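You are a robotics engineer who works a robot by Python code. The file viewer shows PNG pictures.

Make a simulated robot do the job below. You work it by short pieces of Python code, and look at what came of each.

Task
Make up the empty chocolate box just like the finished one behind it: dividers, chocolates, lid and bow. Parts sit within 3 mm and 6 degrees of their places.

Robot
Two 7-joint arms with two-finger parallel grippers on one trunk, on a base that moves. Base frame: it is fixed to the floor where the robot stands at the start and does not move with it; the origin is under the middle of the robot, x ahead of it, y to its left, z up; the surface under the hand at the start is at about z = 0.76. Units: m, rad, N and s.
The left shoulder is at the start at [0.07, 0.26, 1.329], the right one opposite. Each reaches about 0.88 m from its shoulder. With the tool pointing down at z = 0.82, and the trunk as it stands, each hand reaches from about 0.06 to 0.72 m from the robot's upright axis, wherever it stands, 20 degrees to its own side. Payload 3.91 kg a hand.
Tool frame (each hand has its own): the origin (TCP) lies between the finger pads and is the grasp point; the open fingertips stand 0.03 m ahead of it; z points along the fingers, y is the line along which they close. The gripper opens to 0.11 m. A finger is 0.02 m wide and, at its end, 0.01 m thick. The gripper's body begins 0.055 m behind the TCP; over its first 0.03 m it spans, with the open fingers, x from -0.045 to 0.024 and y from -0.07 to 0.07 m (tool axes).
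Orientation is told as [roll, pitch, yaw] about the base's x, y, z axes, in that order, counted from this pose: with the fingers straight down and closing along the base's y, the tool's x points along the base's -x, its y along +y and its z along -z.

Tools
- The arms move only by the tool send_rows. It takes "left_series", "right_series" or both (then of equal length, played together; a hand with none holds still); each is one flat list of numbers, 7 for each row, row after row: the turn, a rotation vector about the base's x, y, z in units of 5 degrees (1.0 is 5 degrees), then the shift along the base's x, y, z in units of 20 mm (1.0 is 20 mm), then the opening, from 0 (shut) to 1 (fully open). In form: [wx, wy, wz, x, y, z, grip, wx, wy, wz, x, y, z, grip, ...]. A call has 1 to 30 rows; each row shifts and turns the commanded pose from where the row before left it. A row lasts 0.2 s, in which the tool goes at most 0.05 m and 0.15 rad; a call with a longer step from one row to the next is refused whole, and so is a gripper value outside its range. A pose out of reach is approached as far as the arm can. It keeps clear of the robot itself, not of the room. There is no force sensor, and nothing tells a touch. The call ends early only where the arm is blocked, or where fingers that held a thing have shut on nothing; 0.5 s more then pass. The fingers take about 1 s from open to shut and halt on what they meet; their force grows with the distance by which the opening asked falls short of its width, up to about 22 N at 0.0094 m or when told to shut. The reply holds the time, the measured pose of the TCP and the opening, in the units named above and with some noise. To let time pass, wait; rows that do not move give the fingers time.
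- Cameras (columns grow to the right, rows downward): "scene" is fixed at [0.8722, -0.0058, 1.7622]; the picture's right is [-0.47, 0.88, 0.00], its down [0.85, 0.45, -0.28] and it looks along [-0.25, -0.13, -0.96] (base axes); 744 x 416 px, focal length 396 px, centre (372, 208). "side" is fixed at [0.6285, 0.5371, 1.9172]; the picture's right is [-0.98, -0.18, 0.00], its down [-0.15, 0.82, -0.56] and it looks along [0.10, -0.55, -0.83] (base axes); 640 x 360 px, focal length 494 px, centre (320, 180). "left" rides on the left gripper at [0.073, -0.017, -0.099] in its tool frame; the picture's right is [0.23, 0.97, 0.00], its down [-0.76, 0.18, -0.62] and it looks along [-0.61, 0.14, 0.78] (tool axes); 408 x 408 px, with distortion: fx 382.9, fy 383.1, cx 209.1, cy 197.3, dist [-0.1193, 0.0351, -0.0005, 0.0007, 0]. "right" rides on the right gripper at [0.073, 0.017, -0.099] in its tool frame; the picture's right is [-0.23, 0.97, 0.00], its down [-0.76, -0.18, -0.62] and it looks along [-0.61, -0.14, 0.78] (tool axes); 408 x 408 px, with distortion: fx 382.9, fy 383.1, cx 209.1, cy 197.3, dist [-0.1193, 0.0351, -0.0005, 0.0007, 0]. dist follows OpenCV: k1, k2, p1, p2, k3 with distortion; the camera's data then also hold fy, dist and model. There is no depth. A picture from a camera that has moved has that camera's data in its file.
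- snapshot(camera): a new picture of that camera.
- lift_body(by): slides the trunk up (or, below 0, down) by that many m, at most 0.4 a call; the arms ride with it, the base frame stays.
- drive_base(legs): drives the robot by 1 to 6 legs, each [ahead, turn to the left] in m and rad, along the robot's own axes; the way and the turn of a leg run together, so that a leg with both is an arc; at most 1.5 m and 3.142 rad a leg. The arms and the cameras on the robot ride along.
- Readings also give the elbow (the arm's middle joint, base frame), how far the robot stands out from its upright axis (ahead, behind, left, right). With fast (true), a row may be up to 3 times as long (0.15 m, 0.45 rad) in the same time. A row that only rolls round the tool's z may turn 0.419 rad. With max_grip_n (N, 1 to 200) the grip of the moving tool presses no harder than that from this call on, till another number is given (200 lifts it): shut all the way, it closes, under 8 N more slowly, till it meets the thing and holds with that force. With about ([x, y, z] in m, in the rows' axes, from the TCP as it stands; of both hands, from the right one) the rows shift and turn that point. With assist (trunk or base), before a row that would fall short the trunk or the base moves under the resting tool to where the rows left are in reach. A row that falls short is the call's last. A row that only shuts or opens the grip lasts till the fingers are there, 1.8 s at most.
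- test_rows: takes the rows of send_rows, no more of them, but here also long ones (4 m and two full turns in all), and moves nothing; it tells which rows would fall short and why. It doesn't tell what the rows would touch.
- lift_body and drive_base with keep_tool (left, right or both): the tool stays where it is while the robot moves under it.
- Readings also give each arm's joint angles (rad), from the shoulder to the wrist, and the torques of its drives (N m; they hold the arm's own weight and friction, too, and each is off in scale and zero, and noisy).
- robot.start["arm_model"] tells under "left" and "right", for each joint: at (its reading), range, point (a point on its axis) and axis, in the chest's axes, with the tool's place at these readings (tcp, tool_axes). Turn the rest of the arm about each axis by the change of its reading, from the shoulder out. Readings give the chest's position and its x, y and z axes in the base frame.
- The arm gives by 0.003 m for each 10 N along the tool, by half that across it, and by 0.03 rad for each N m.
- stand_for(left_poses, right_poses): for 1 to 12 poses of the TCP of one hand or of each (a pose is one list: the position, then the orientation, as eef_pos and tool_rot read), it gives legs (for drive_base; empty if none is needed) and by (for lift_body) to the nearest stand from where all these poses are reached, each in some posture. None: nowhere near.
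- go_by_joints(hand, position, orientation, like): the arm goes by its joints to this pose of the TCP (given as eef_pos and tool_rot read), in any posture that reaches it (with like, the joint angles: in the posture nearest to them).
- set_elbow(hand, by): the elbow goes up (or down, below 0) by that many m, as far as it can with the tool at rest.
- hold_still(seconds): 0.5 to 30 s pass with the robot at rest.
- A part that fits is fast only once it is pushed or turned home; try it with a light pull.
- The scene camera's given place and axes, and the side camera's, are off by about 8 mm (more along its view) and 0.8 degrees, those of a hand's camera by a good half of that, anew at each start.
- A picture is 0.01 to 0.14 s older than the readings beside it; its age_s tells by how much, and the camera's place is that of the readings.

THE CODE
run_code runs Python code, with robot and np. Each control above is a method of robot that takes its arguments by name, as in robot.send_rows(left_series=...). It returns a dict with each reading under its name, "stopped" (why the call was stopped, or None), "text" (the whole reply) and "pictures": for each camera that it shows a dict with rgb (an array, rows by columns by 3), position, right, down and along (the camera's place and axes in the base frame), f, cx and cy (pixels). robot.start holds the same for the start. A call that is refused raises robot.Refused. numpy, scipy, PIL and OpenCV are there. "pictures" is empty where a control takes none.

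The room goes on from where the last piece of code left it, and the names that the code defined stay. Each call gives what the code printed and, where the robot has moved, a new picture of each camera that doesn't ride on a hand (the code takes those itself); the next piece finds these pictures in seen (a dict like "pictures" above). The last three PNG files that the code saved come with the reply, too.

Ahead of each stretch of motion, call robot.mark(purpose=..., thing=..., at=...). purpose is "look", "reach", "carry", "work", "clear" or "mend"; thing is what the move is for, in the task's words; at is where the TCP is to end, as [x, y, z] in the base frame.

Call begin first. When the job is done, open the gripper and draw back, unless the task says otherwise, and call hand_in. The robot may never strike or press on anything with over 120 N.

Request:
begin()

```text
The code runs in /workdir/runs/start0.
time: 0.0
left_eef_pos: [0.385, 0.0338, 1.1084]
left_tool_rot: [-0.001, -0.001, -0.001]
left_opening: 0.1102
left_joint angles: [1.944, 0.054, -1.852, 2.11, -1.161, 0.19, -2.669]
left_joint torques: [16.88, 1.66, 7.28, -3.71, 0.0, 0.11, 0.24]
left_elbow: [0.4266, 0.2509, 1.4592]
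right_eef_pos: [0.5181, -0.3364, 1.1081]
right_tool_rot: [-0.001, 0.0, 0.001]
right_opening: 0.11
right_joint angles: [1.929, -0.41, 1.995, 1.822, 1.222, 0.248, -2.957]
right_joint torques: [20.97, 0.74, -5.02, -2.93, 0.05, -0.11, -0.07]
right_elbow: [0.407, -0.1346, 1.4454]
trunk travel left (down, up): [-0.839, 0.101]
robot x, y, heading: [0.0001, 0.0009, -0.003]
stands out: [0.563, 0.284, 0.328, 0.407]
chest position: [0.0005, 0.0005, 1.3289]
chest axes: [[1.0, 0.0, -0.0002], [0.0, 1.0, 0.0], [0.0002, 0.0, 1.0]]
at 0 s; pictures: scene, side
```

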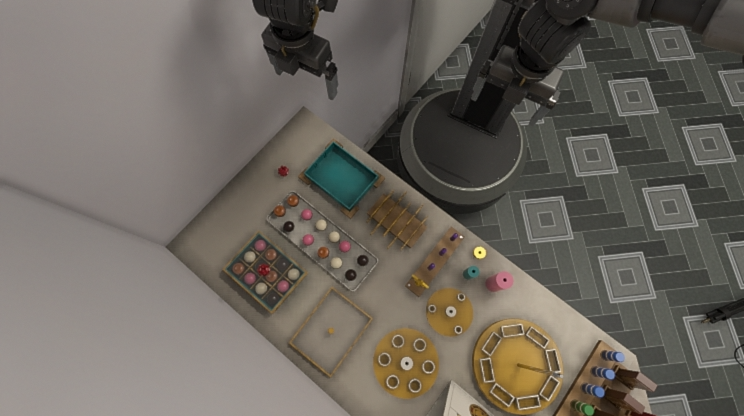

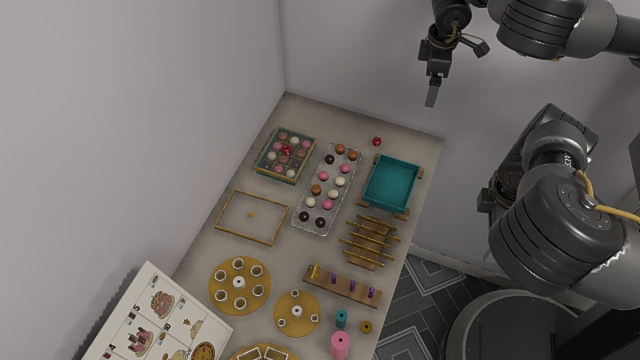

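```python
from PIL import Image
import cv2
print(robot.start.keys())
print(robot.start['text'])
S=robot.start['pictures']
print(S.keys(), {k:v for k,v in S['scene'].items() if k!='rgb'})
def crop(p,x0,y0,x1,y1,s,name):
    a=p['rgb'] if isinstance(p,dict) else p
    im=Image.fromarray(a[y0:y1,x0:x1]).resize((int((x1-x0)*s),int((y1-y0)*s)),Image.BICUBIC)
    im.save(name)
crop(S['scene'],200,120,460,390,4.5,'a.png')
crop(S['side'],200,110,440,290,5,'b.png')
r=robot.snapshot(camera='right'); R0=r['pictures']['right']
r=robot.snapshot(camera='left'); L0=r['pictures']['left']
print({k:v for k,v in R0.items() if k!='rgb'})
Image.fromarray(np.hstack([L0['rgb'],R0['rgb']])).resize((1632,816),Image.BICUBIC).save('c.png')
print(robot.start['arm_model'])
```

```text
dict_keys(['stopped', 'text', 'time', 'left_eef_pos', 'left_tool_rot', 'left_opening', 'left_joint angles', 'left_joint torques', 'left_elbow', 'right_eef_pos', 'right_tool_rot', 'right_opening', 'right_joint angles', 'right_joint torques', 'right_elbow', 'trunk travel left (down, up)', 'robot x, y, heading', 'stands out', 'chest position', 'chest axes', 'pictures', 'arm_model'])
time: 0.0
left_eef_pos: [0.385, 0.0338, 1.1084]
left_tool_rot: [-0.001, -0.001, -0.001]
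left_opening: 0.1102
left_joint angles: [1.944, 0.054, -1.852, 2.11, -1.161, 0.19, -2.669]
left_joint torques: [16.88, 1.66, 7.28, -3.71, 0.0, 0.11, 0.24]
left_elbow: [0.4266, 0.2509, 1.4592]
right_eef_pos: [0.5181, -0.3364, 1.1081]
right_tool_rot: [-0.001, 0.0, 0.001]
right_opening: 0.11
right_joint angles: [1.929, -0.41, 1.995, 1.822, 1.222, 0.248, -2.957]
right_joint torques: [20.97, 0.74, -5.02, -2.93, 0.05, -0.11, -0.07]
right_elbow: [0.407, -0.1346, 1.4454]
trunk travel left (down, up): [-0.839, 0.101]
robot x, y, heading: [0.0001, 0.0009, -0.003]
stands out: [0.563, 0.284, 0.328, 0.407]
chest position: [0.0005, 0.0005, 1.3289]
chest axes: [[1.0, 0.0, -0.0002], [0.0, 1.0, 0.0], [0.0002, 0.0, 1.0]]
dict_keys(['scene', 'right', 'left', 'side']) {'position': array([ 0.8722, -0.0058,  1.7622]), 'right': array([-0.4691,  0.8831,  0.    ]), 'down': array([ 0.8472,  0.45  , -0.2824]), 'along': array([-0.2494, -0.1325, -0.9593]), 'f': 395.5, 'cx': 372.0, 'cy': 208.0, 'age_s': 0.074}
{'position': array([ 0.4433, -0.32  ,  1.2072]), 'right': array([2.271e-01, 9.738e-01, 6.000e-04]), 'down': array([ 0.7614, -0.1779,  0.6233]), 'along': array([ 0.6071, -0.1411, -0.782 ]), 'f': 382.9, 'cx': 209.1, 'cy': 197.3, 'fy': 383.1, 'dist': array([-0.1193,  0.0351, -0.0005,  0.0007,  0.    ]), 'model': 'radial', 'age_s': 0.071}
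{'left': {'at': [1.94395, 0.05341, -1.85127, 2.1094, -1.16047, 0.19094, -2.66913], 'range': [[-1.15192, 2.96706], [-0.40143, 2.56563], [-2.56563, 2.56563], [0.03491, 2.51327], [-1.46608, 1.46608], [-2.00713, 2.00713], [-3.00197, 3.00197]], 'point': [[0.0697, 0.1879, 0.0001], [0.0697, 0.2602, 0.0001], [0.1753, 0.2663, 0.0414], [0.4262, 0.2507, 0.1305], [0.3723, 0.0393, 0.0454], [0.3854, 0.0327, -0.0307], [0.3854, 0.0327, -0.0857]], 'axis': [[0.0, -1.0, 0.0], [-0.3647, 0.0, 0.9311], [-0.9298, -0.0535, -0.3642], [0.3367, 0.2764, -0.9001], [-0.8744, 0.4464, -0.19], [0.4546, 0.8907, 0.0004], [-0.0004, -0.0003, 1.0]], 'slides': [False, False, False, False, False, False, False], 'tcp': [0.3855, 0.0327, -0.2207], 'tool_axes': [[-1.0, -0.0006, -0.0004], [-0.0006, 1.0, 0.0003], [0.0004, 0.0003, -1.0]]}, 'right': {'at': [1.92807, -0.40998, 1.99561, 1.8223, 1.22243, 0.24871, -2.95676], 'range': [[-1.15192, 2.96706], [-0.40143, 2.56563], [-2.56563, 2.56563], [0.03491, 2.51327], [-1.46608, 1.46608], [-2.00713, 2.00713], [-3.00197, 3.00197]], 'point': [[0.0697, -0.1877, 0.0001], [0.0697, -0.2601, 0.0001], [0.1673, -0.2148, 0.0365], [0.4099, -0.1352, 0.1135], [0.4987, -0.3405, 0.0444], [0.5175, -0.337, -0.0308], [0.5175, -0.337, -0.0858]], 'axis': [[0.0, -1.0, 0.0], [0.3498, 0.0, -0.9368], [0.8592, 0.3986, 0.3208], [0.1648, 0.378, -0.911], [0.9527, 0.1782, 0.2463], [-0.1838, 0.983, -0.0001], [0.0002, 0.0, -1.0]], 'slides': [False, False, False, False, False, False, False], 'tcp': [0.5175, -0.337, -0.2208], 'tool_axes': [[-1.0, 0.0, -0.0002], [0.0, 1.0, 0.0], [0.0002, 0.0, -1.0]]}}
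at 0 s; pictures: a.png, b.png, c.png
```

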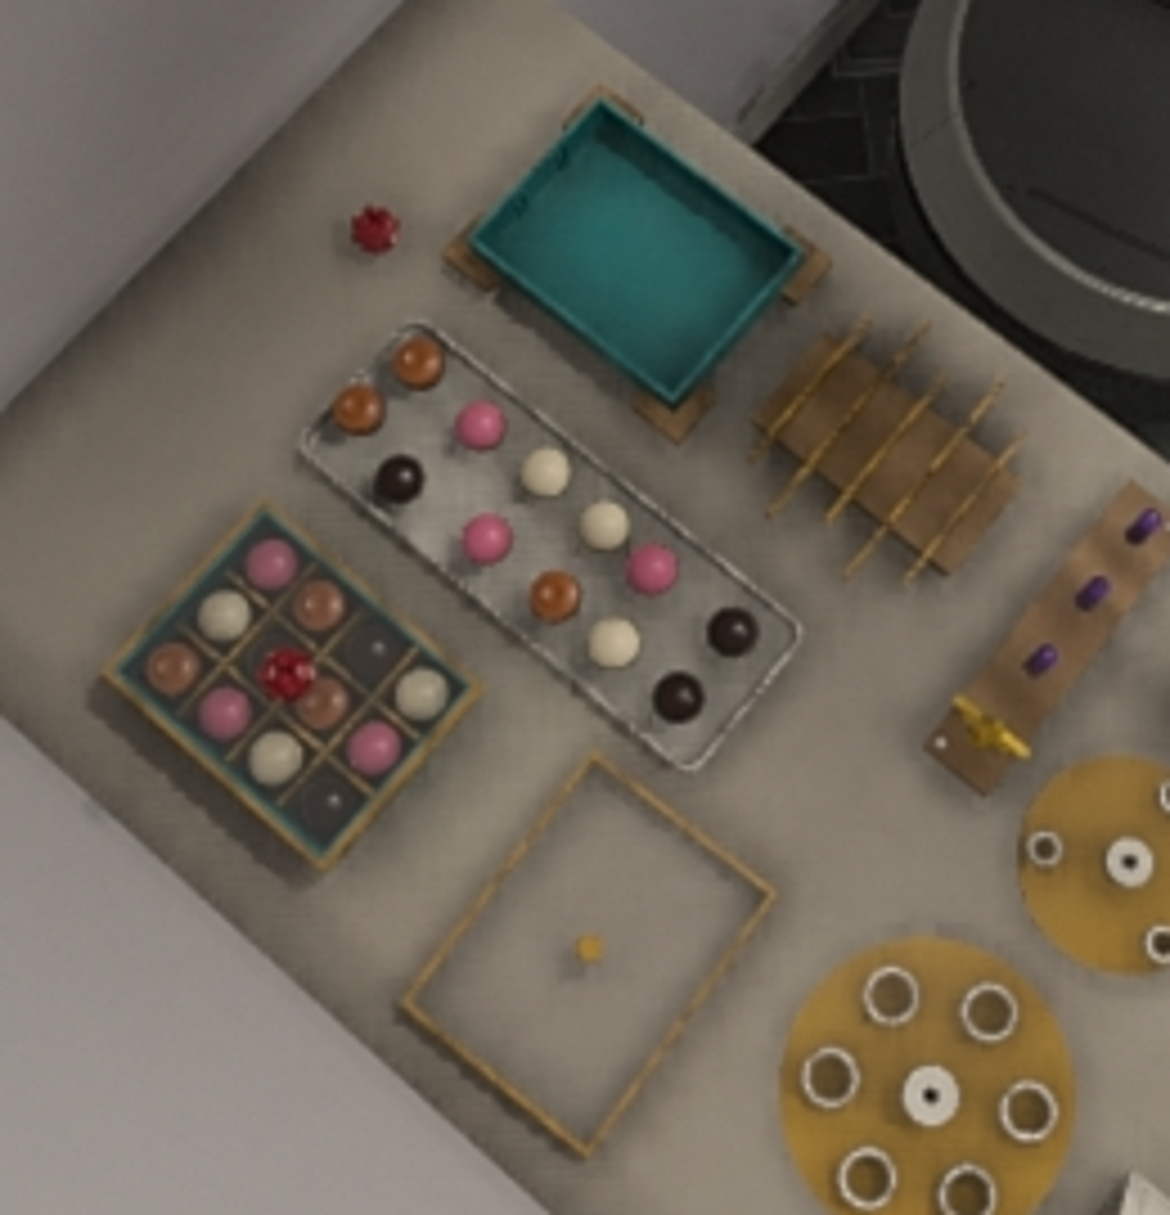

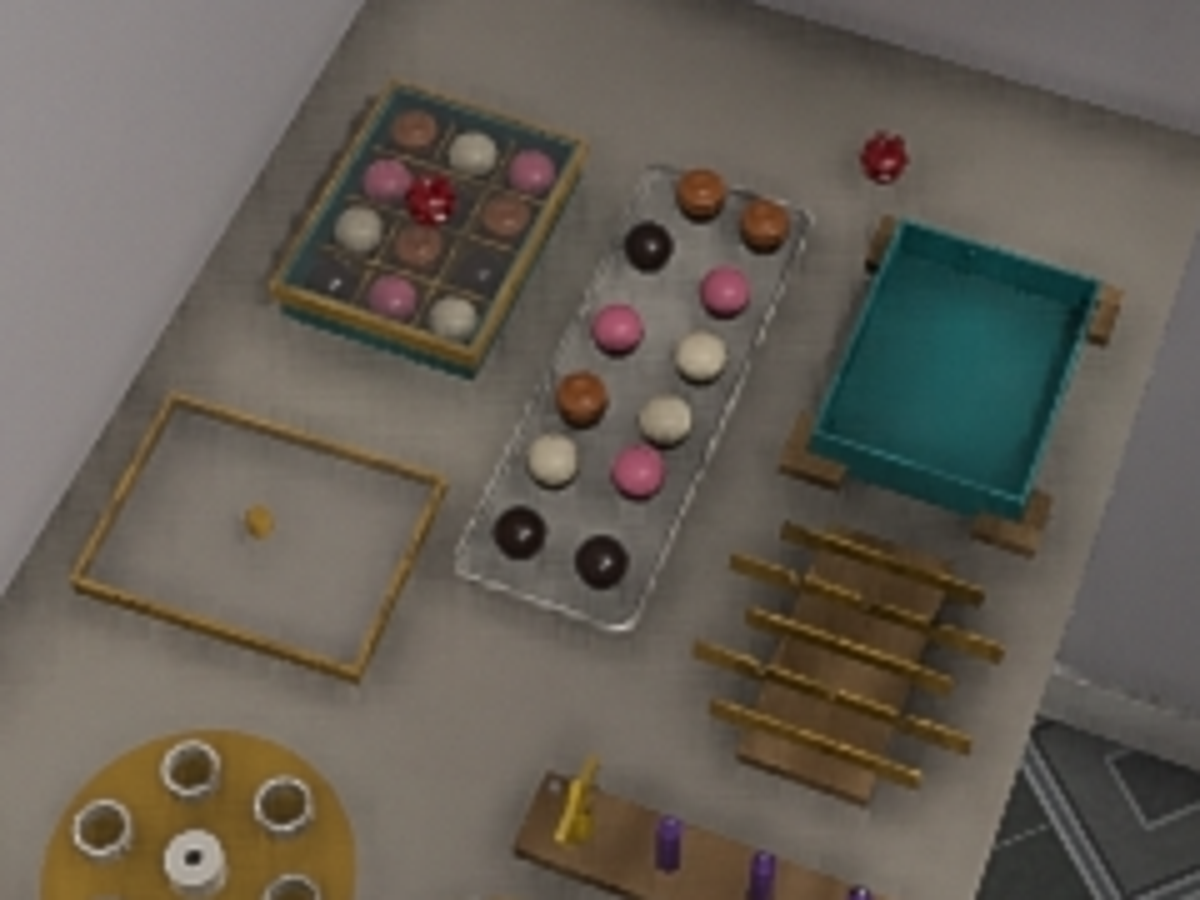

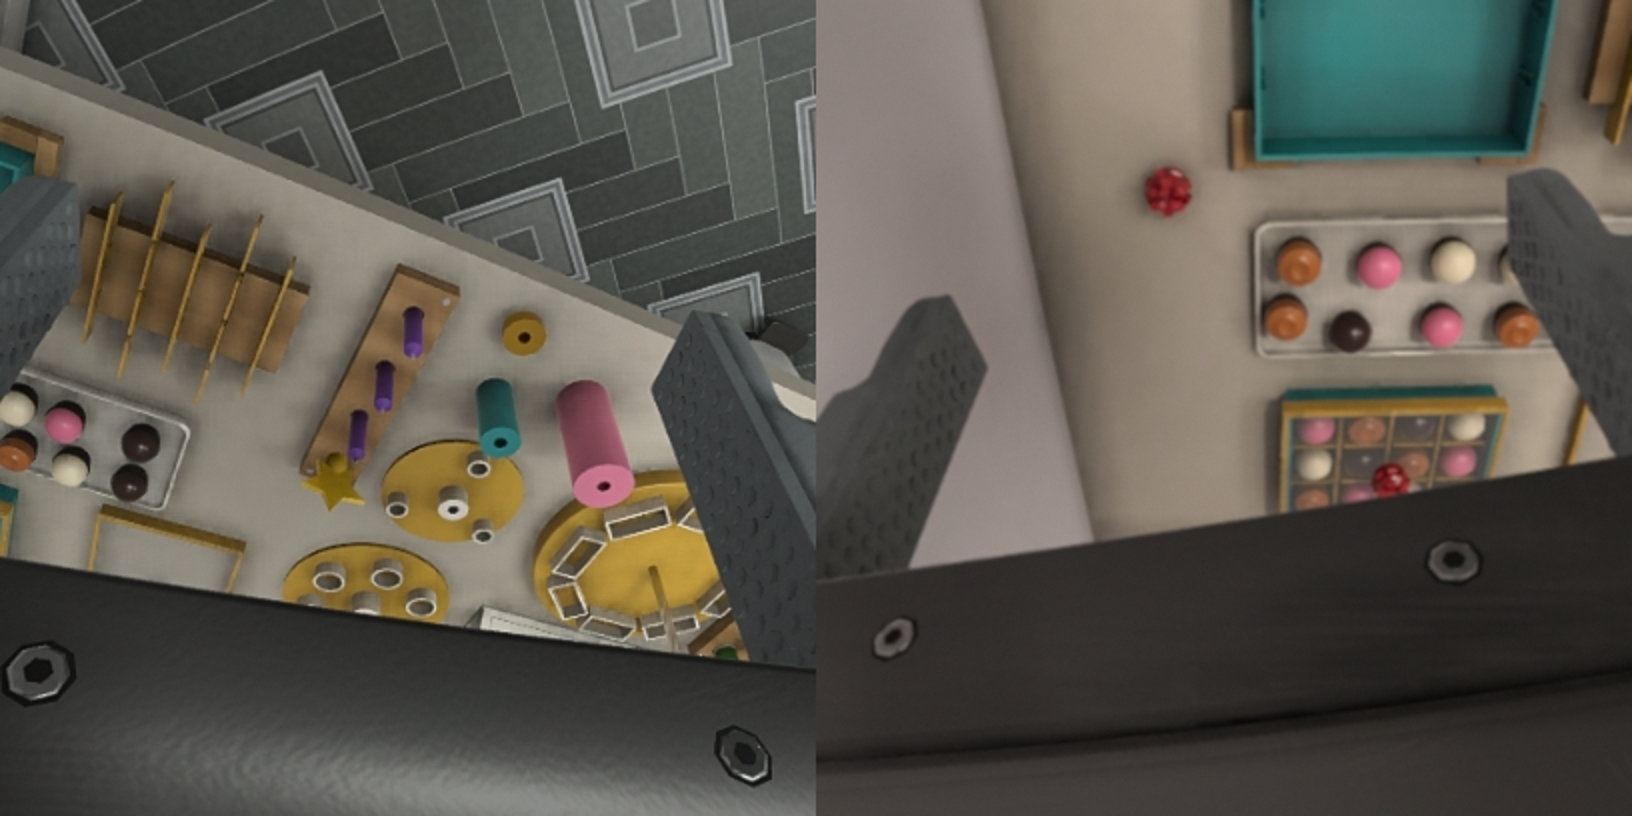

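```python
from scipy.spatial.transform import Rotation as Rot
from scipy.optimize import least_squares
import pickle, time
def snap(cam,n=6):
    acc=None; P=[];
    for i in range(n):
        r=robot.snapshot(camera=cam); p=r['pictures'][cam]; P.append((p,r))
        acc=p['rgb'].astype(np.float32) if acc is None else acc+p['rgb']
    q=dict(P[0][0]); q['f32']=acc/n; q['rgb']=np.clip(acc/n+0.5,0,255).astype(np.uint8)
    for k in ('position','right','down','along'): q[k]=np.mean([np.array(p[k]) for p,_ in P],0)
    q['cam']=cam
    if cam in('left','right'):
        q['tcp']=np.mean([r[cam+'_eef_pos'] for _,r in P],0); q['rpy']=np.mean([r[cam+'_tool_rot'] for _,r in P],0)
        q['open']=np.mean([r[cam+'_opening'] for _,r in P])
    q['time']=P[-1][1]['time']
    return q
def camR(p):
    M=np.array([p['right'],p['down'],p['along']],float)
    U,_,Vt=np.linalg.svd(M); return U@Vt
def camK(p): return np.array([[p['f'],0,p['cx']],[0,p.get('fy',p['f']),p['cy']],[0,0,1.]])
def proj(p,X):
    X=np.atleast_2d(np.array(X,float)); c=(X-p['position'])@camR(p).T
    x=c[:,0]/c[:,2]; y=c[:,1]/c[:,2]
    if 'dist' in p:
        k1,k2,p1,p2,k3=p['dist']; r2=x*x+y*y; g=1+k1*r2+k2*r2*r2+k3*r2**3
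        x,y=x*g+2*p1*x*y+p2*(r2+2*x*x), y*g+p1*(r2+2*y*y)+2*p2*x*y
    return np.stack([p['f']*x+p['cx'],p.get('fy',p['f'])*y+p['cy']],1)
def ray(p,uv):
    uv=np.atleast_2d(np.array(uv,float))
    n=cv2.undistortPointsIter(uv.reshape(-1,1,2),camK(p),np.array(p.get('dist',np.zeros(5)),float),None,None,(cv2.TERM_CRITERIA_COUNT|cv2.TERM_CRITERIA_EPS,50,1e-9)).reshape(-1,2) if hasattr(cv2,'undistortPointsIter') else cv2.undistortPoints(uv.reshape(-1,1,2),camK(p),np.array(p.get('dist',np.zeros(5)),float)).reshape(-1,2)
    d=np.c_[n,np.ones(len(n))]@camR(p); return d/np.linalg.norm(d,axis=1,keepdims=True)
def onz(p,uv,z):
    d=ray(p,uv); t=(z-p['position'][2])/d[:,2]; return p['position']+d*t[:,None]
def tri(obs):
    A=np.zeros((3,3));b=np.zeros(3)
    for p,uv in obs:
        d=ray(p,uv)[0]; M=np.eye(3)-np.outer(d,d); A+=M; b+=M@p['position']
    X=np.linalg.solve(A,b); return X,[np.round(proj(p,X)[0]-uv,1) for p,uv in obs]
def zoom(p,x0,y0,x1,y1,s,name=None,pts=None,gain=1.0,step=10,lines=None):
    a=np.clip(p.get('f32',p['rgb'])*gain,0,255).astype(np.float32)
    M=np.array([[s,0,-x0*s],[0,s,-y0*s]],float)
    im=np.clip(cv2.warpAffine(a,M,(int((x1-x0)*s),int((y1-y0)*s)),flags=cv2.INTER_CUBIC),0,255).astype(np.uint8)
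    for u in range((x0//step+1)*step,x1,step):
        cv2.line(im,(int((u-x0)*s),0),(int((u-x0)*s),8),(255,255,0),1); cv2.putText(im,str(u),(int((u-x0)*s)-12,20),0,0.38,(255,255,0),1)
    for v in range((y0//step+1)*step,y1,step):
        cv2.line(im,(0,int((v-y0)*s)),(8,int((v-y0)*s)),(255,255,0),1); cv2.putText(im,str(v),(10,int((v-y0)*s)+4),0,0.38,(255,255,0),1)
    if pts is not None:
        for u,v in pts: cv2.drawMarker(im,(int(round((u-x0)*s)),int(round((v-y0)*s))),(255,0,0),cv2.MARKER_CROSS,9,1)
    if lines is not None:
        for Ln in lines:
            Ln=np.array(Ln,float)
            D=np.vstack([np.linspace(Ln[i],Ln[i+1],12) for i in range(len(Ln)-1)])
            q=(proj(p,D)-[x0,y0])*s
            cv2.polylines(im,[np.round(q*16).astype(np.int32)],False,(255,0,60),1,cv2.LINE_AA,4)
    if name: Image.fromarray(im).save(name)
    return im
SC0=snap('scene',12); SD0=snap('side',12); L0=snap('left',10); R0=snap('right',10)
print(SC0['time'],R0['time'])
zoom(SD0,325,140,435,285,8,'a.png',gain=1.6)
zoom(L0,0,50,170,220,7,'b.png',gain=1.4)
zoom(SC0,295,130,435,260,8,'c.png',gain=1.6)
```

```text
Traceback (most recent call last):
  File "code2", line 58, in <module>
    SC0=snap('scene',12); SD0=snap('side',12); L0=snap('left',10); R0=snap('right',10)
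  File "code2", line 16, in snap
    q['time']=P[-1][1]['time']
              ~~~~~~~~^^^^^^^^
KeyError: 'time'
at 0 s; pictures: none, as the robot has not moved
```

```python
r=robot.snapshot(camera='right'); print(r.keys(), r['text']); print([m for m in dir(robot) if not m.startswith('_')])
r2=robot.snapshot(camera='right'); print(np.abs(r2['pictures']['right']['rgb'].astype(int)-r['pictures']['right']['rgb']).mean(), r2['pictures']['right']['position'], r['pictures']['right']['position'])
```

```text
dict_keys(['stopped', 'text', 'taken', 'pictures']) taken
['Refused', 'start']
8.30576180635653 [ 0.4433 -0.32    1.2072] [ 0.4433 -0.32    1.2072]
at 0 s; pictures: none, as the robot has not moved
```

```python
def snap(cam,n=8):
    acc=None; P=[];
    for i in range(n):
        p=robot.snapshot(camera=cam)['pictures'][cam]; P.append(p)
        acc=p['rgb'].astype(np.float32) if acc is None else acc+p['rgb']
    q=dict(P[0]); q['f32']=acc/n; q['rgb']=np.clip(acc/n+0.5,0,255).astype(np.uint8)
    for k in ('position','right','down','along'): q[k]=np.mean([np.array(p[k]) for p in P],0)
    q['cam']=cam
    return q
t=time.time()
SC0=snap('scene',12); SD0=snap('side',12); L0=snap('left',10); R0=snap('right',10)
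print(time.time()-t)
zoom(SD0,325,140,435,285,8,'a.png',gain=1.6)
zoom(L0,0,50,170,220,7,'b.png',gain=1.4)
_=zoom(SC0,295,130,435,260,8,'c.png',gain=1.6)
```

```text
9.783884525299072
at 0 s; pictures: a.png, b.png, c.png
```

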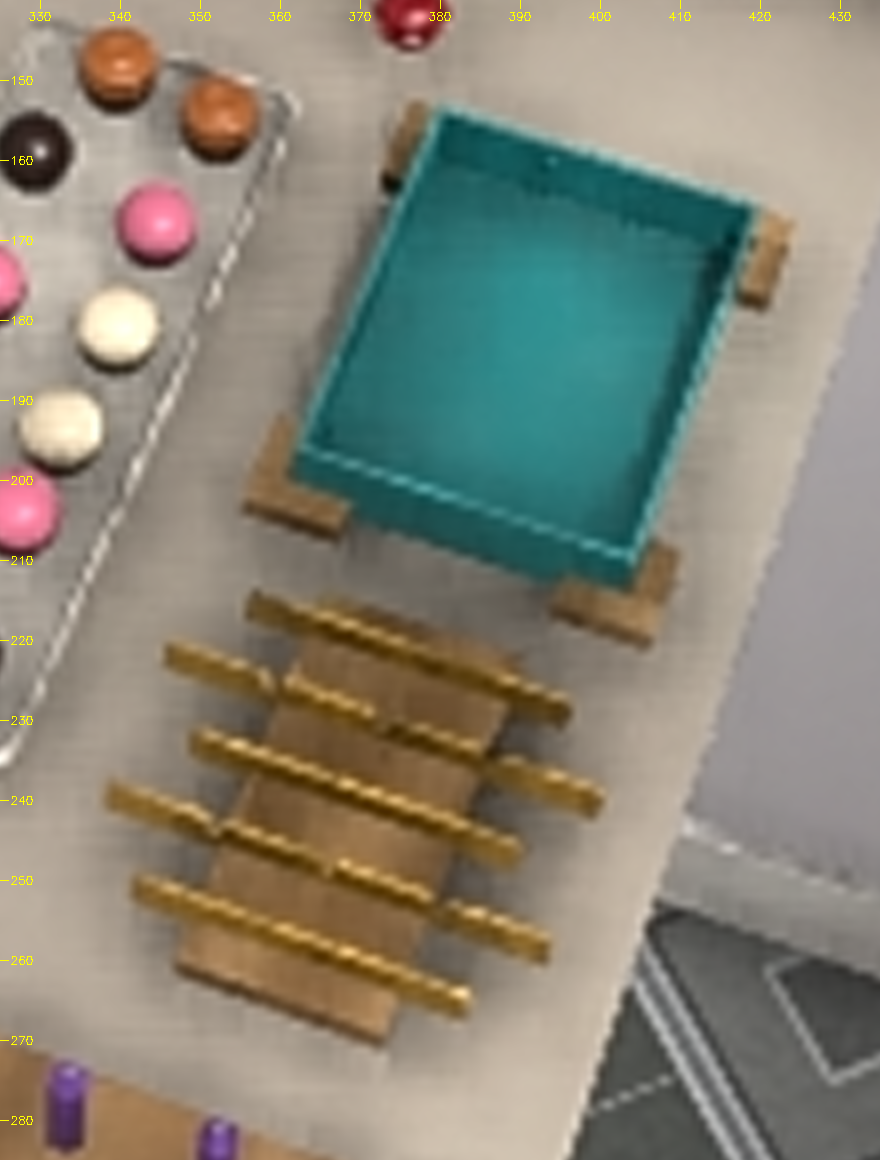

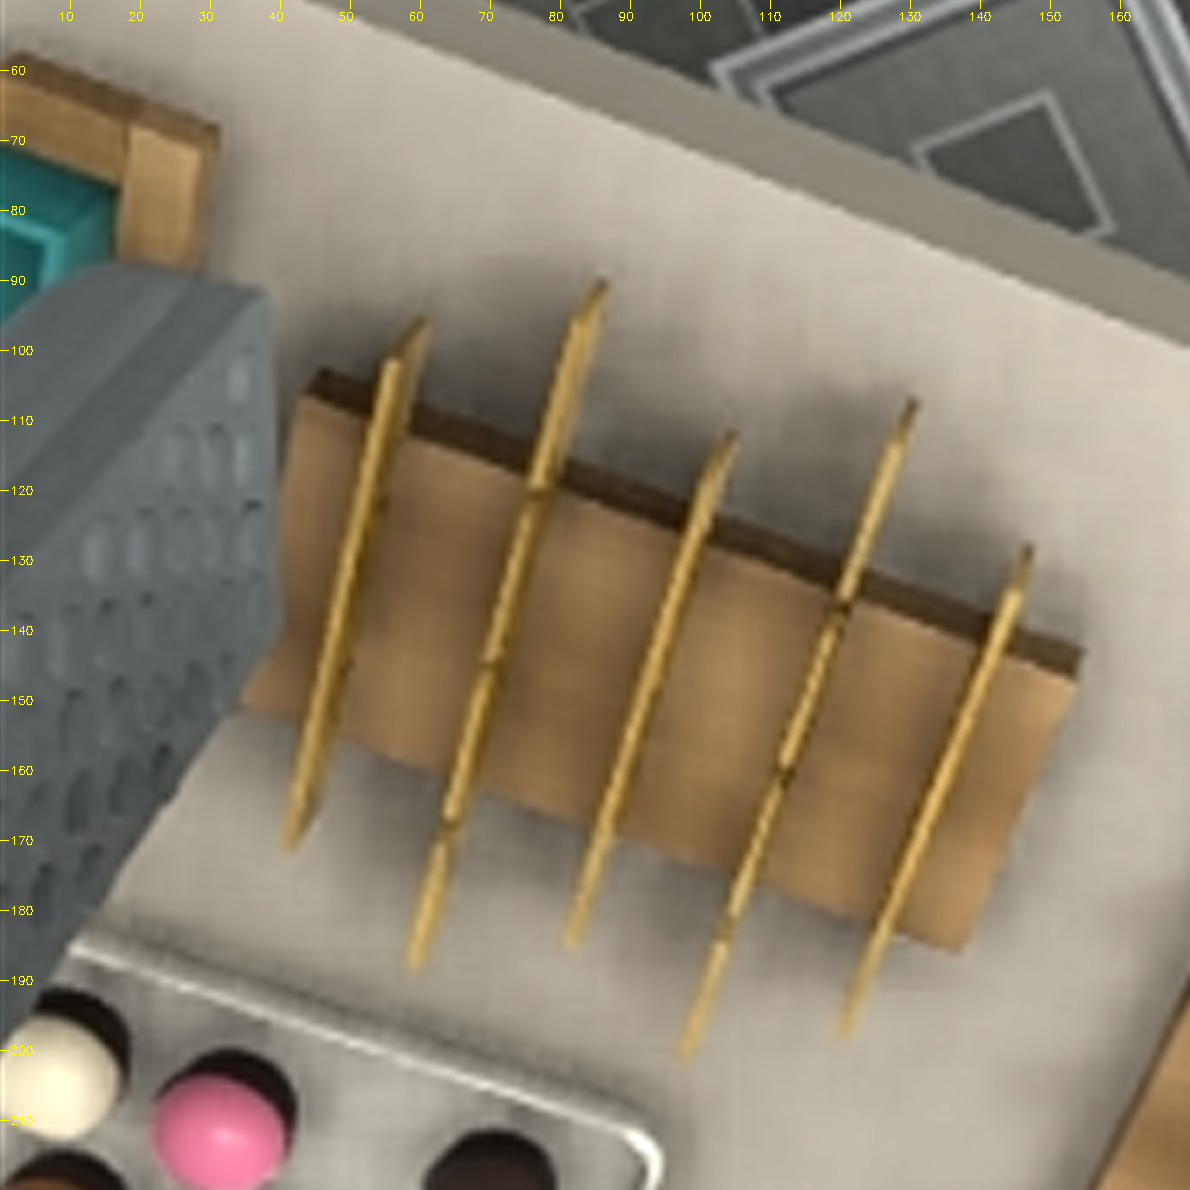

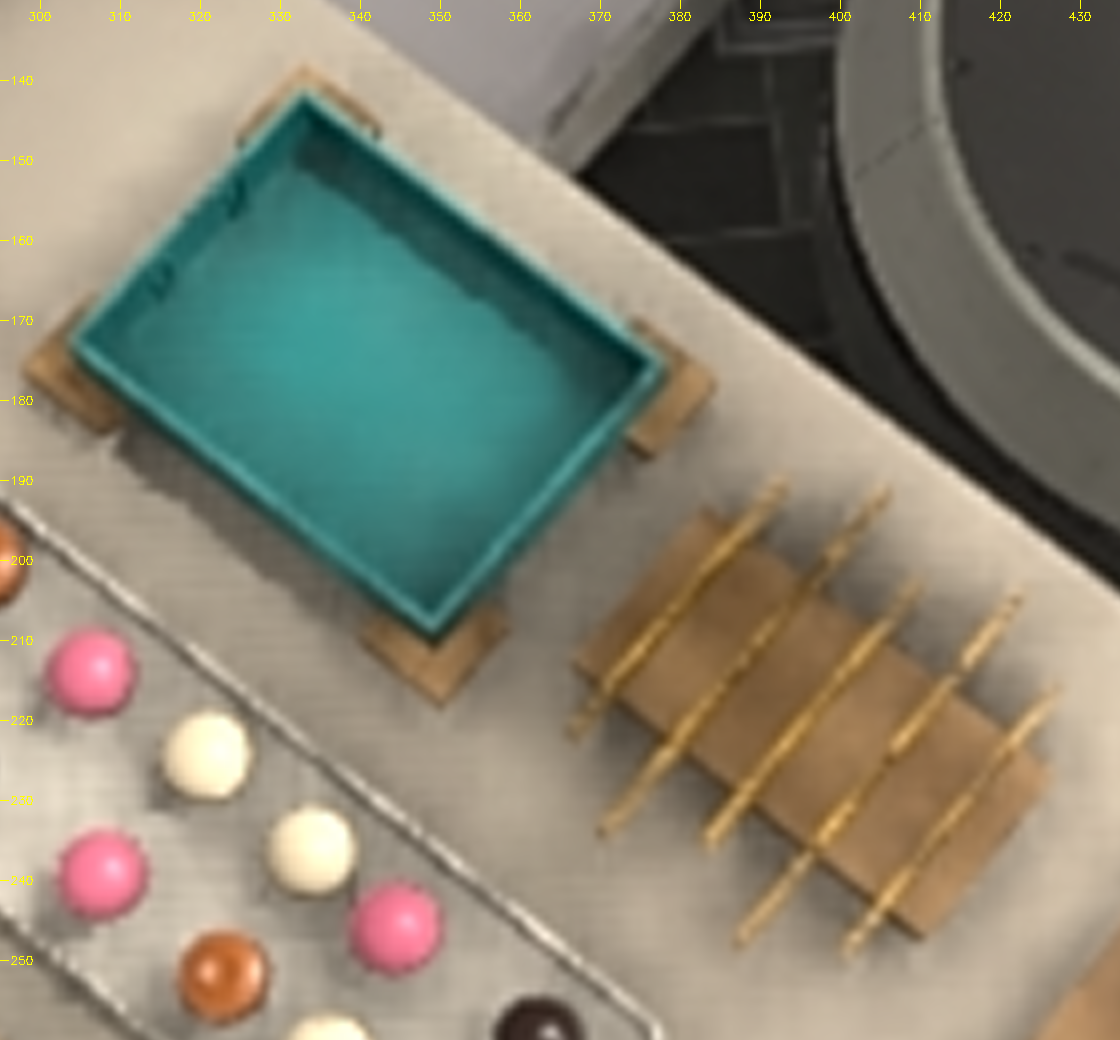

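```python
zoom(R0,150,0,408,270,4.5,'a.png',gain=1.5)
zoom(SD0,205,120,390,255,7,'b.png',gain=1.6)
_=zoom(SC0,215,160,385,385,6,'c.png',gain=1.6)
```

```text
at 0 s; pictures: a.png, b.png, c.png
```

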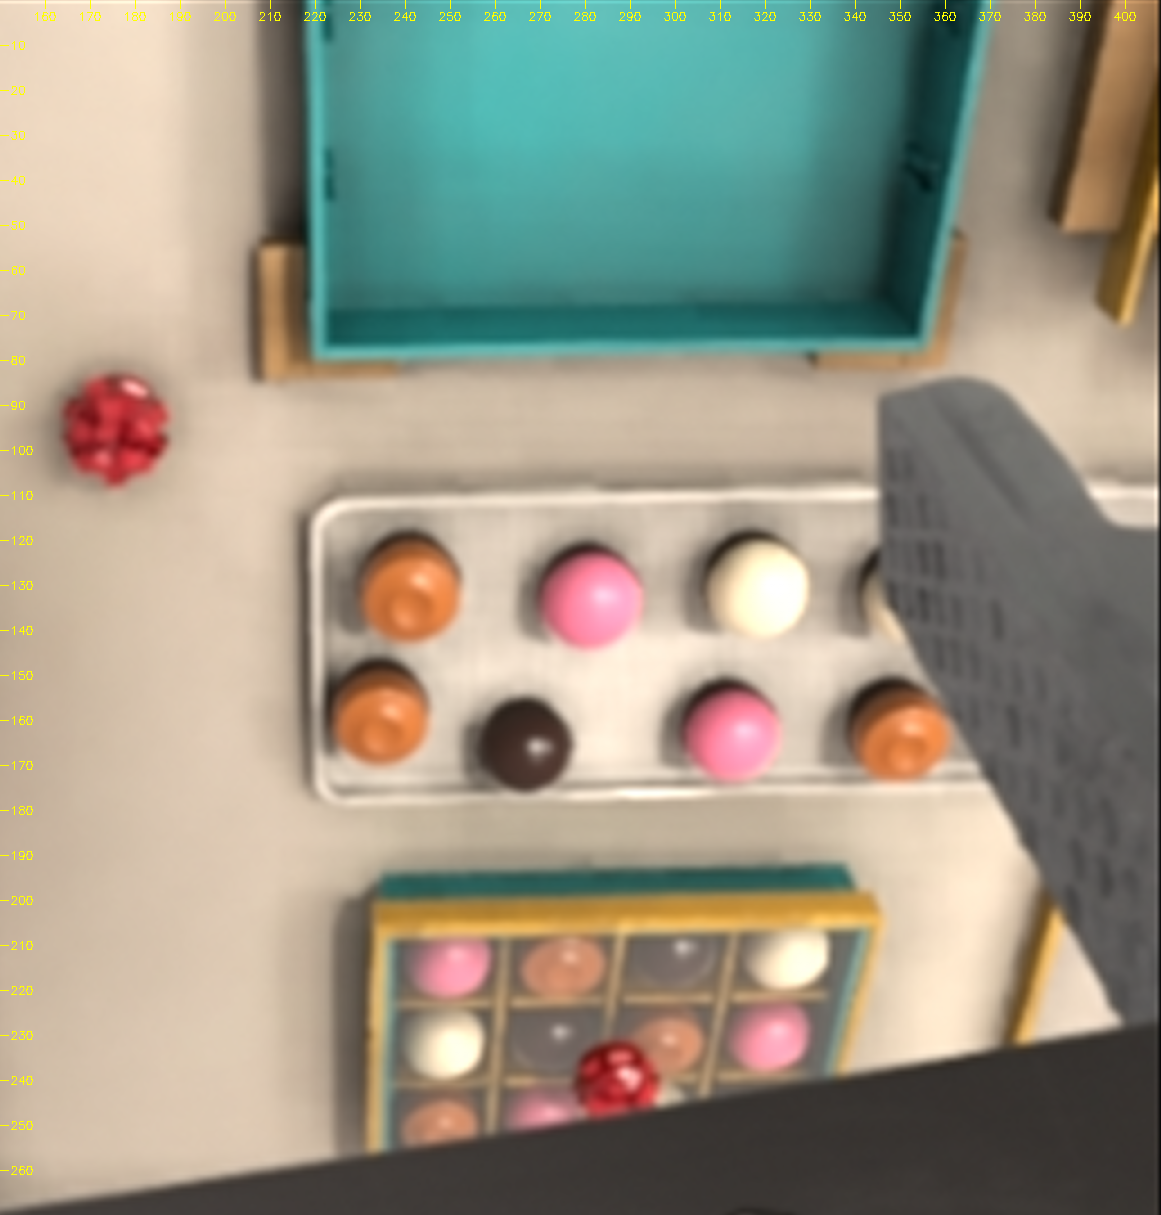

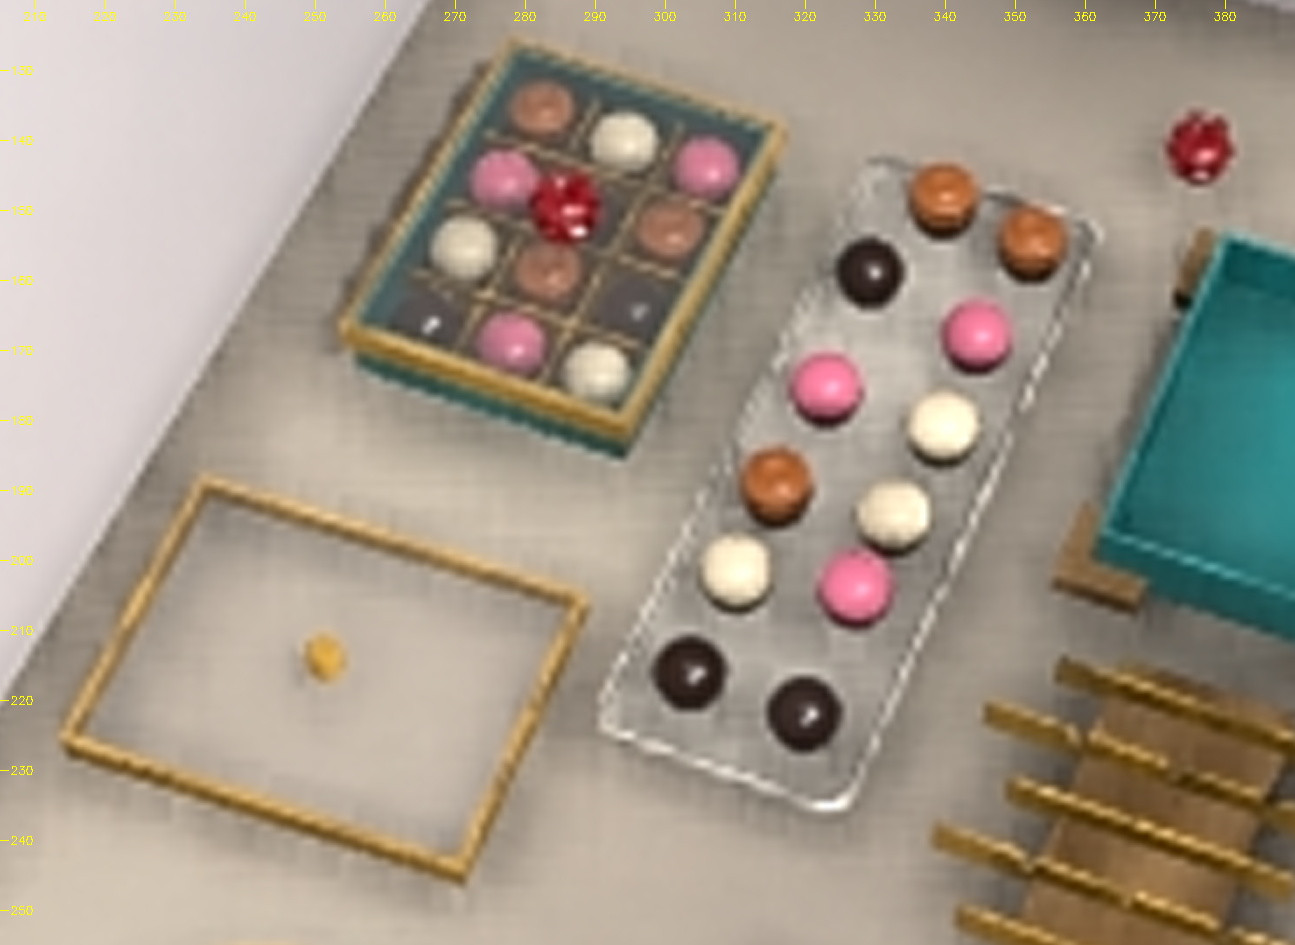

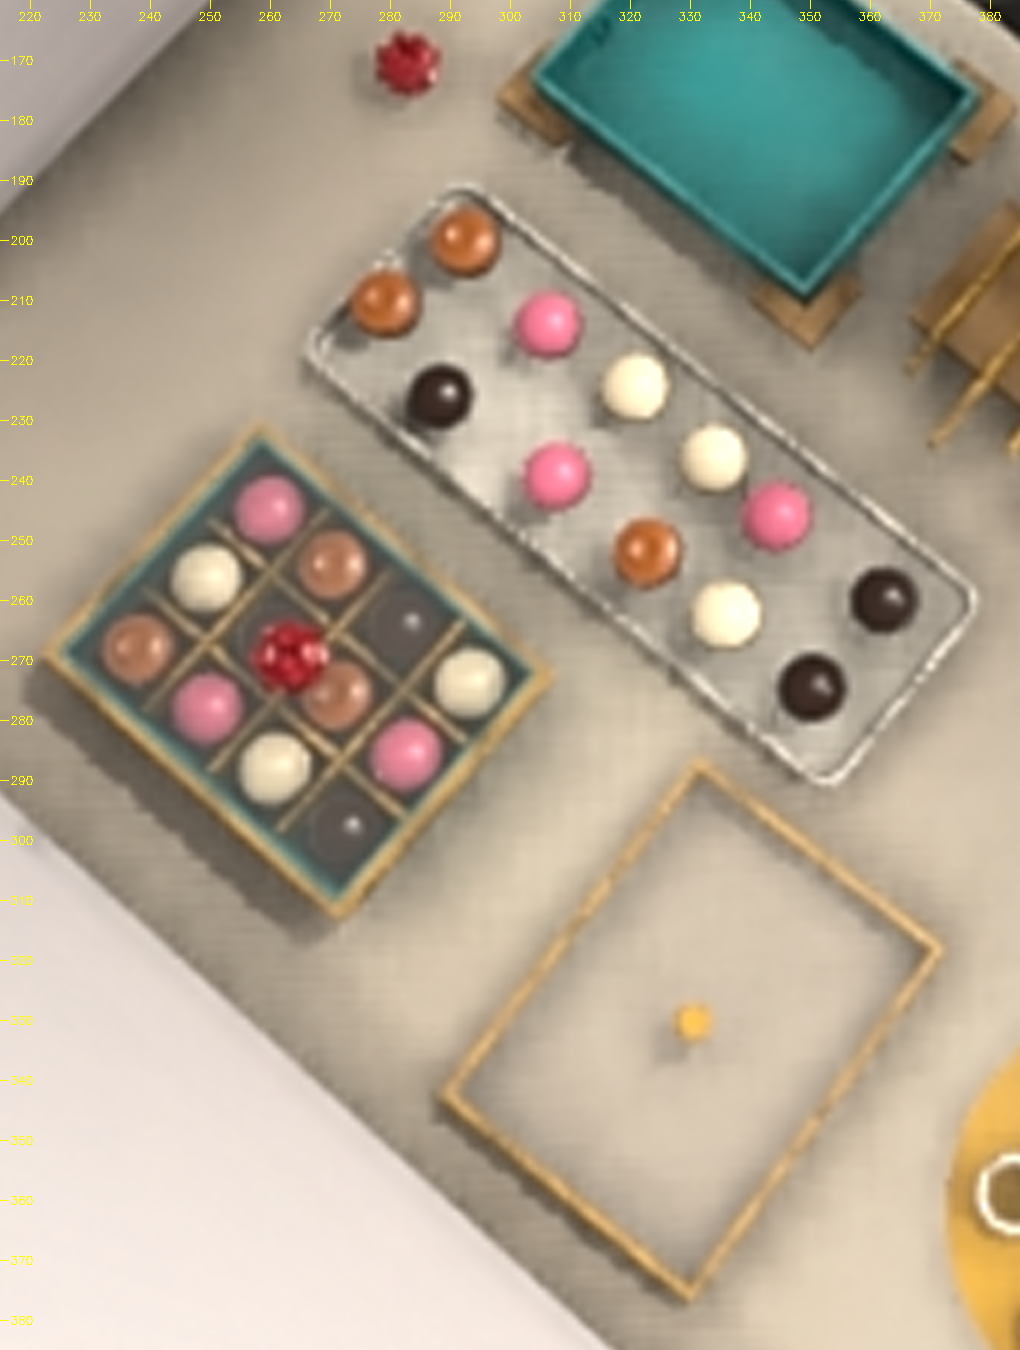

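```python
def Z(x0,y0,s,d): return {k:np.array([x0+v[0]/s,y0+v[1]/s]) for k,v in d.items()}
oSC={**Z(215,160,6,dict(bow=(407,64),A0=(466,241),B0=(386,303),A1=(549,324),B1=(440,397),A2=(636,386),B2=(557,476),A3=(715,458),B3=(648,553),A4=(778,515),B4=(727,614),A5=(884,600),B5=(812,687),knob=(694,1023),Lnm=(700,760),Lnp=(944,950),Lfp=(690,1303),Lfm=(440,1097),Fnm=(260,424),Fnp=(553,677),Ffp=(340,920),Ffm=(42,655),fbow=(291,657))),
 **Z(295,130,8,dict(Xnm=(305,88),Xnp=(667,364),Xfp=(434,630),Xfm=(70,342),D0n=(783,482),D0f=(571,738),D1n=(884,490),D1f=(602,836),D2n=(916,588),D2f=(706,846),D3n=(1020,596),D3f=(738,944),D4n=(1056,690),D4f=(845,952),Knm=(706,509),Knp=(1052,770),Kfp=(922,937),Kfm=(574,661)))}
oSD={**Z(205,120,7,dict(bow=(1200,148),A0=(1032,239),B0=(944,196),A1=(978,332),B1=(870,271),A2=(944,425),B2=(827,386),A3=(894,513),B3=(777,482),A4=(856,586),B4=(736,568),A5=(804,712),B5=(690,672),knob=(323,653),Lnm=(588,597),Lnp=(464,872),Lfp=(62,738),Lfm=(204,478),Fnm=(786,122),Fnp=(628,422),Ffp=(340,325),Ffm=(514,38),fbow=(566,207))),
 **Z(325,140,8,dict(Xfm=(437,102),Xnm=(762,203),Xnp=(635,560),Xfp=(296,450),D0n=(571,703),D0f=(248,594),D1n=(603,794),D1f=(165,645),D2n=(523,845),D2f=(191,733),D3n=(551,939),D3f=(106,782),D4n=(472,993),D4f=(133,877),Knp=(387,1030),Kfp=(175,957),Knm=(524,655)))}
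oR=Z(150,0,4.5,dict(bow=(116,429),A0=(411,592),B0=(381,718),A1=(592,601),B1=(526,746),A2=(758,589),B2=(733,735),B3=(902,736),Xfm=(312,362),Xfp=(931,351),Fnm=(374,928),Fnp=(882,917),fbow=(617,1080),D0f=(1124,323),Kfm=(1063,231)))
oL=Z(0,50,7,dict(D0n=(392,360),D0f=(290,850),D1n=(581,320),D1f=(415,970),D2n=(713,472),D2f=(571,948),D3n=(899,442),D3f=(684,1062),D4n=(1014,592),D4f=(843,1036),Knm=(301,394),Knp=(1077,681),Kfp=(960,954),Kfm=(240,705),A4=(219,1133),A3=(55,1076),Xnp=(66,230)))
def adj(p,d):
    q=dict(p); R=camR(p); R2=Rot.from_rotvec(d[3:6]).as_matrix().T@R
    q['position']=p['position']+R.T@d[:3]; q['right'],q['down'],q['along']=R2; return q
views=[(SC0,oSC),(SD0,oSD),(R0,oR),(L0,oL)]
names=sorted(oSC)
X0=np.array([tri([(p,o[n]) for p,o in views if n in o])[0] for n in names])
def res(x):
    X=x[24:].reshape(-1,3); r=[]
    for i,(p,o) in enumerate(views):
        d=x[6*i:6*i+6]; q=adj(p,d); k=1 if i<2 else 0.55
        ids=[j for j,n in enumerate(names) if n in o]
        r.append(((proj(q,X[ids])-np.array([o[names[j]] for j in ids]))/0.35).ravel())
        r.append(d/np.array([.005,.005,.008,.009,.009,.009])/k)
    return np.concatenate(r)
s=least_squares(res,np.r_[np.zeros(24),X0.ravel()],loss='soft_l1')
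print(s.cost, np.round(s.x[:24].reshape(4,6)*1000,1))
W=dict(zip(names,s.x[24:].reshape(-1,3)))
for n in names: print(n,np.round(W[n]*1000,1))
def la(a,b):
    d=W[b]-W[a]; print(a,b,round(np.linalg.norm(d)*1000,1),round(np.degrees(np.arctan2(d[1],d[0])),1))
for a,b in [('Xnm','Xfm'),('Xnp','Xfp'),('Xnm','Xnp'),('Xfm','Xfp'),('Lnm','Lfm'),('Lnm','Lnp'),('Fnm','Ffm'),('Fnm','Fnp')]+[(f'D{i}n',f'D{i}f') for i in range(5)]: la(a,b)
dcam0=s.x[:24].reshape(4,6)
```

```text
27.986011267224082 [[-3.3 -0.8 -0.   8.3  8.1  0.6]
 [ 0.9 -2.4 -0.3  5.   6.1 -3.2]
 [ 0.7  1.7 -4.2 -7.   1.  -0. ]
 [ 1.  -2.1 10.   1.6  0.7 -0.8]]
A0 [ 684.9 -332.9  782.8]
A1 [ 699.9 -283.   781.4]
A2 [ 706.4 -236.   781.4]
A3 [ 718.5 -190.2  781.3]
A4 [ 727.  -155.8  780.6]
A5 [737.2 -99.6 777.1]
B0 [ 724.8 -349.   782.5]
B1 [ 748.6 -308.3  776.9]
B2 [ 755.7 -246.2  780.9]
B3 [ 766.3 -195.6  782.8]
B4 [ 773.7 -153.5  783.7]
B5 [ 782.9 -108.8  776.8]
D0f [ 646.3 -136.1  783.2]
D0n [ 538.1 -115.6  783.9]
D1f [ 671.  -112.6  782.5]
D1n [524.7 -84.5 782.6]
D2f [658.1 -81.8 782.6]
D2n [548.8 -60.9 781.6]
D3f [681.8 -58.3 783.1]
D3n [536.  -29.8 782. ]
D4f [668.2 -27.2 782.3]
D4n [559.3  -6.4 784. ]
Ffm [ 918.6 -391.7  790.1]
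Ffp [ 950.4 -227.2  797.2]
Fnm [ 795.4 -365.1  793.5]
Fnp [ 828.7 -204.8  793.1]
Kfm [ 622.2 -148.9  773. ]
Kfp [650.7  -7.4 771.7]
Knm [ 554.1 -135.5  772.7]
Knp [581.8   6.3 773.2]
Lfm [ 991.5 -162.2  771.6]
Lfp [1010.5  -37.7  774.7]
Lnm [ 829.6 -135.8  773.3]
Lnp [849.1 -12.2 772.6]
Xfm [ 608.5 -345.1  792.2]
Xfp [ 639.  -189.9  792.9]
Xnm [ 491.9 -320.3  794.3]
Xnp [ 522.1 -167.2  791.2]
bow [ 623.1 -402.5  771.8]
fbow [ 872.4 -297.1  803.2]
knob [920.2 -86.  785.5]
Xnm Xfm 119.3 -12.0
Xnp Xfp 119.0 -11.0
Xnm Xnp 156.0 78.8
Xfm Xfp 158.1 78.9
Lnm Lfm 164.0 -9.3
Lnm Lnp 125.1 81.0
Fnm Ffm 126.1 -12.2
Fnm Fnp 163.8 78.3
D0n D0f 110.1 -10.8
D1n D1f 149.0 -10.9
D2n D2f 111.3 -10.8
D3n D3f 148.6 -11.0
D4n D4f 110.9 -10.9
at 0 s; pictures: none, as the robot has not moved
```

```python
SCa=adj(SC0,dcam0[0]); SDa=adj(SD0,dcam0[1])
th=np.radians(-11); U=np.array([np.cos(th),np.sin(th),0]); V=np.array([-np.sin(th),np.cos(th),0]); ZZ=np.array([0,0,1.])
uv=lambda X:np.round([X@U,X@V,X[2]],4)
for n,a,b in [('near corner',(303,107),(445,139)),('far corner',(167,246),(285,91))]:
    X,e=tri([(SCa,np.array(a)),(SDa,np.array(b))]); print(n,X,uv(X),e)
for px in [(636,365),(435,204),(335,130)]: print(uv(onz(SCa,px,0.76)[0]))
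print('wall foot',[uv(onz(SCa,px,0.0)[0]) for px in [(368,152),(385,135)]])
print('base',[np.round(onz(SCa,px,0.25)[0],3) for px in [(465,208),(401,150),(527,150)]])
for k in('left','right'): print({a:b for a,b in S[k].items() if a in('position','right','down','along')})
print(L0['position'])
d=np.radians
poses=[[0.6,-0.098,0.80,0,0,d(-11)],[0.565,-0.256,0.80,0,0,d(-101)],[0.725,-0.349,0.81,0,0,d(-11)],[0.783,-0.109,0.81,0,0,d(-11)],[0.92,-0.086,0.80,0,0,d(-11)],[0.92,-0.086,0.88,0,0,d(-11)],[0.623,-0.4025,0.79,0,0,d(-11)]]
print(robot.stand_for(right_poses=poses)['text'])
zoom(SC0,380,0,744,416,3,'a.png',gain=1.5,step=20)
_=zoom(SD0,380,0,640,360,3,'b.png',gain=1.5,step=20)
```

```text
near corner [ 0.42065767 -0.46475767  0.75185073] [ 0.5016 -0.376   0.7519] [array([-0.1, -0.5]), array([-0.4,  0.3])]
far corner [ 0.93663521 -0.55847839  0.76438556] [ 1.026  -0.3695  0.7644] [array([-0. ,  0.1]), array([ 0., -0.])]
[0.5265 0.705  0.76  ]
[0.5029 0.0964 0.76  ]
[ 0.5036 -0.2518  0.76  ]
wall foot [array([ 0.224 , -0.3606,  0.    ]), array([ 0.1   , -0.3531,  0.    ])]
base [array([0.287, 0.116, 0.25 ]), array([ 0.181, -0.224,  0.25 ]), array([-0.068,  0.243,  0.25 ])]
{'position': array([0.3121, 0.0156, 1.207 ]), 'right': array([-2.278e-01,  9.737e-01, -3.000e-04]), 'down': array([0.7606, 0.1781, 0.6243]), 'along': array([ 0.6079,  0.142 , -0.7812])}
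{'position': array([ 0.4433, -0.32  ,  1.2072]), 'right': array([2.271e-01, 9.738e-01, 6.000e-04]), 'down': array([ 0.7614, -0.1779,  0.6233]), 'along': array([ 0.6071, -0.1411, -0.782 ])}
[0.3121 0.0156 1.207 ]
legs: [[0.45, 0.0]]
by: 0.0
at 0 s; pictures: scene, side, a.png, b.png
```

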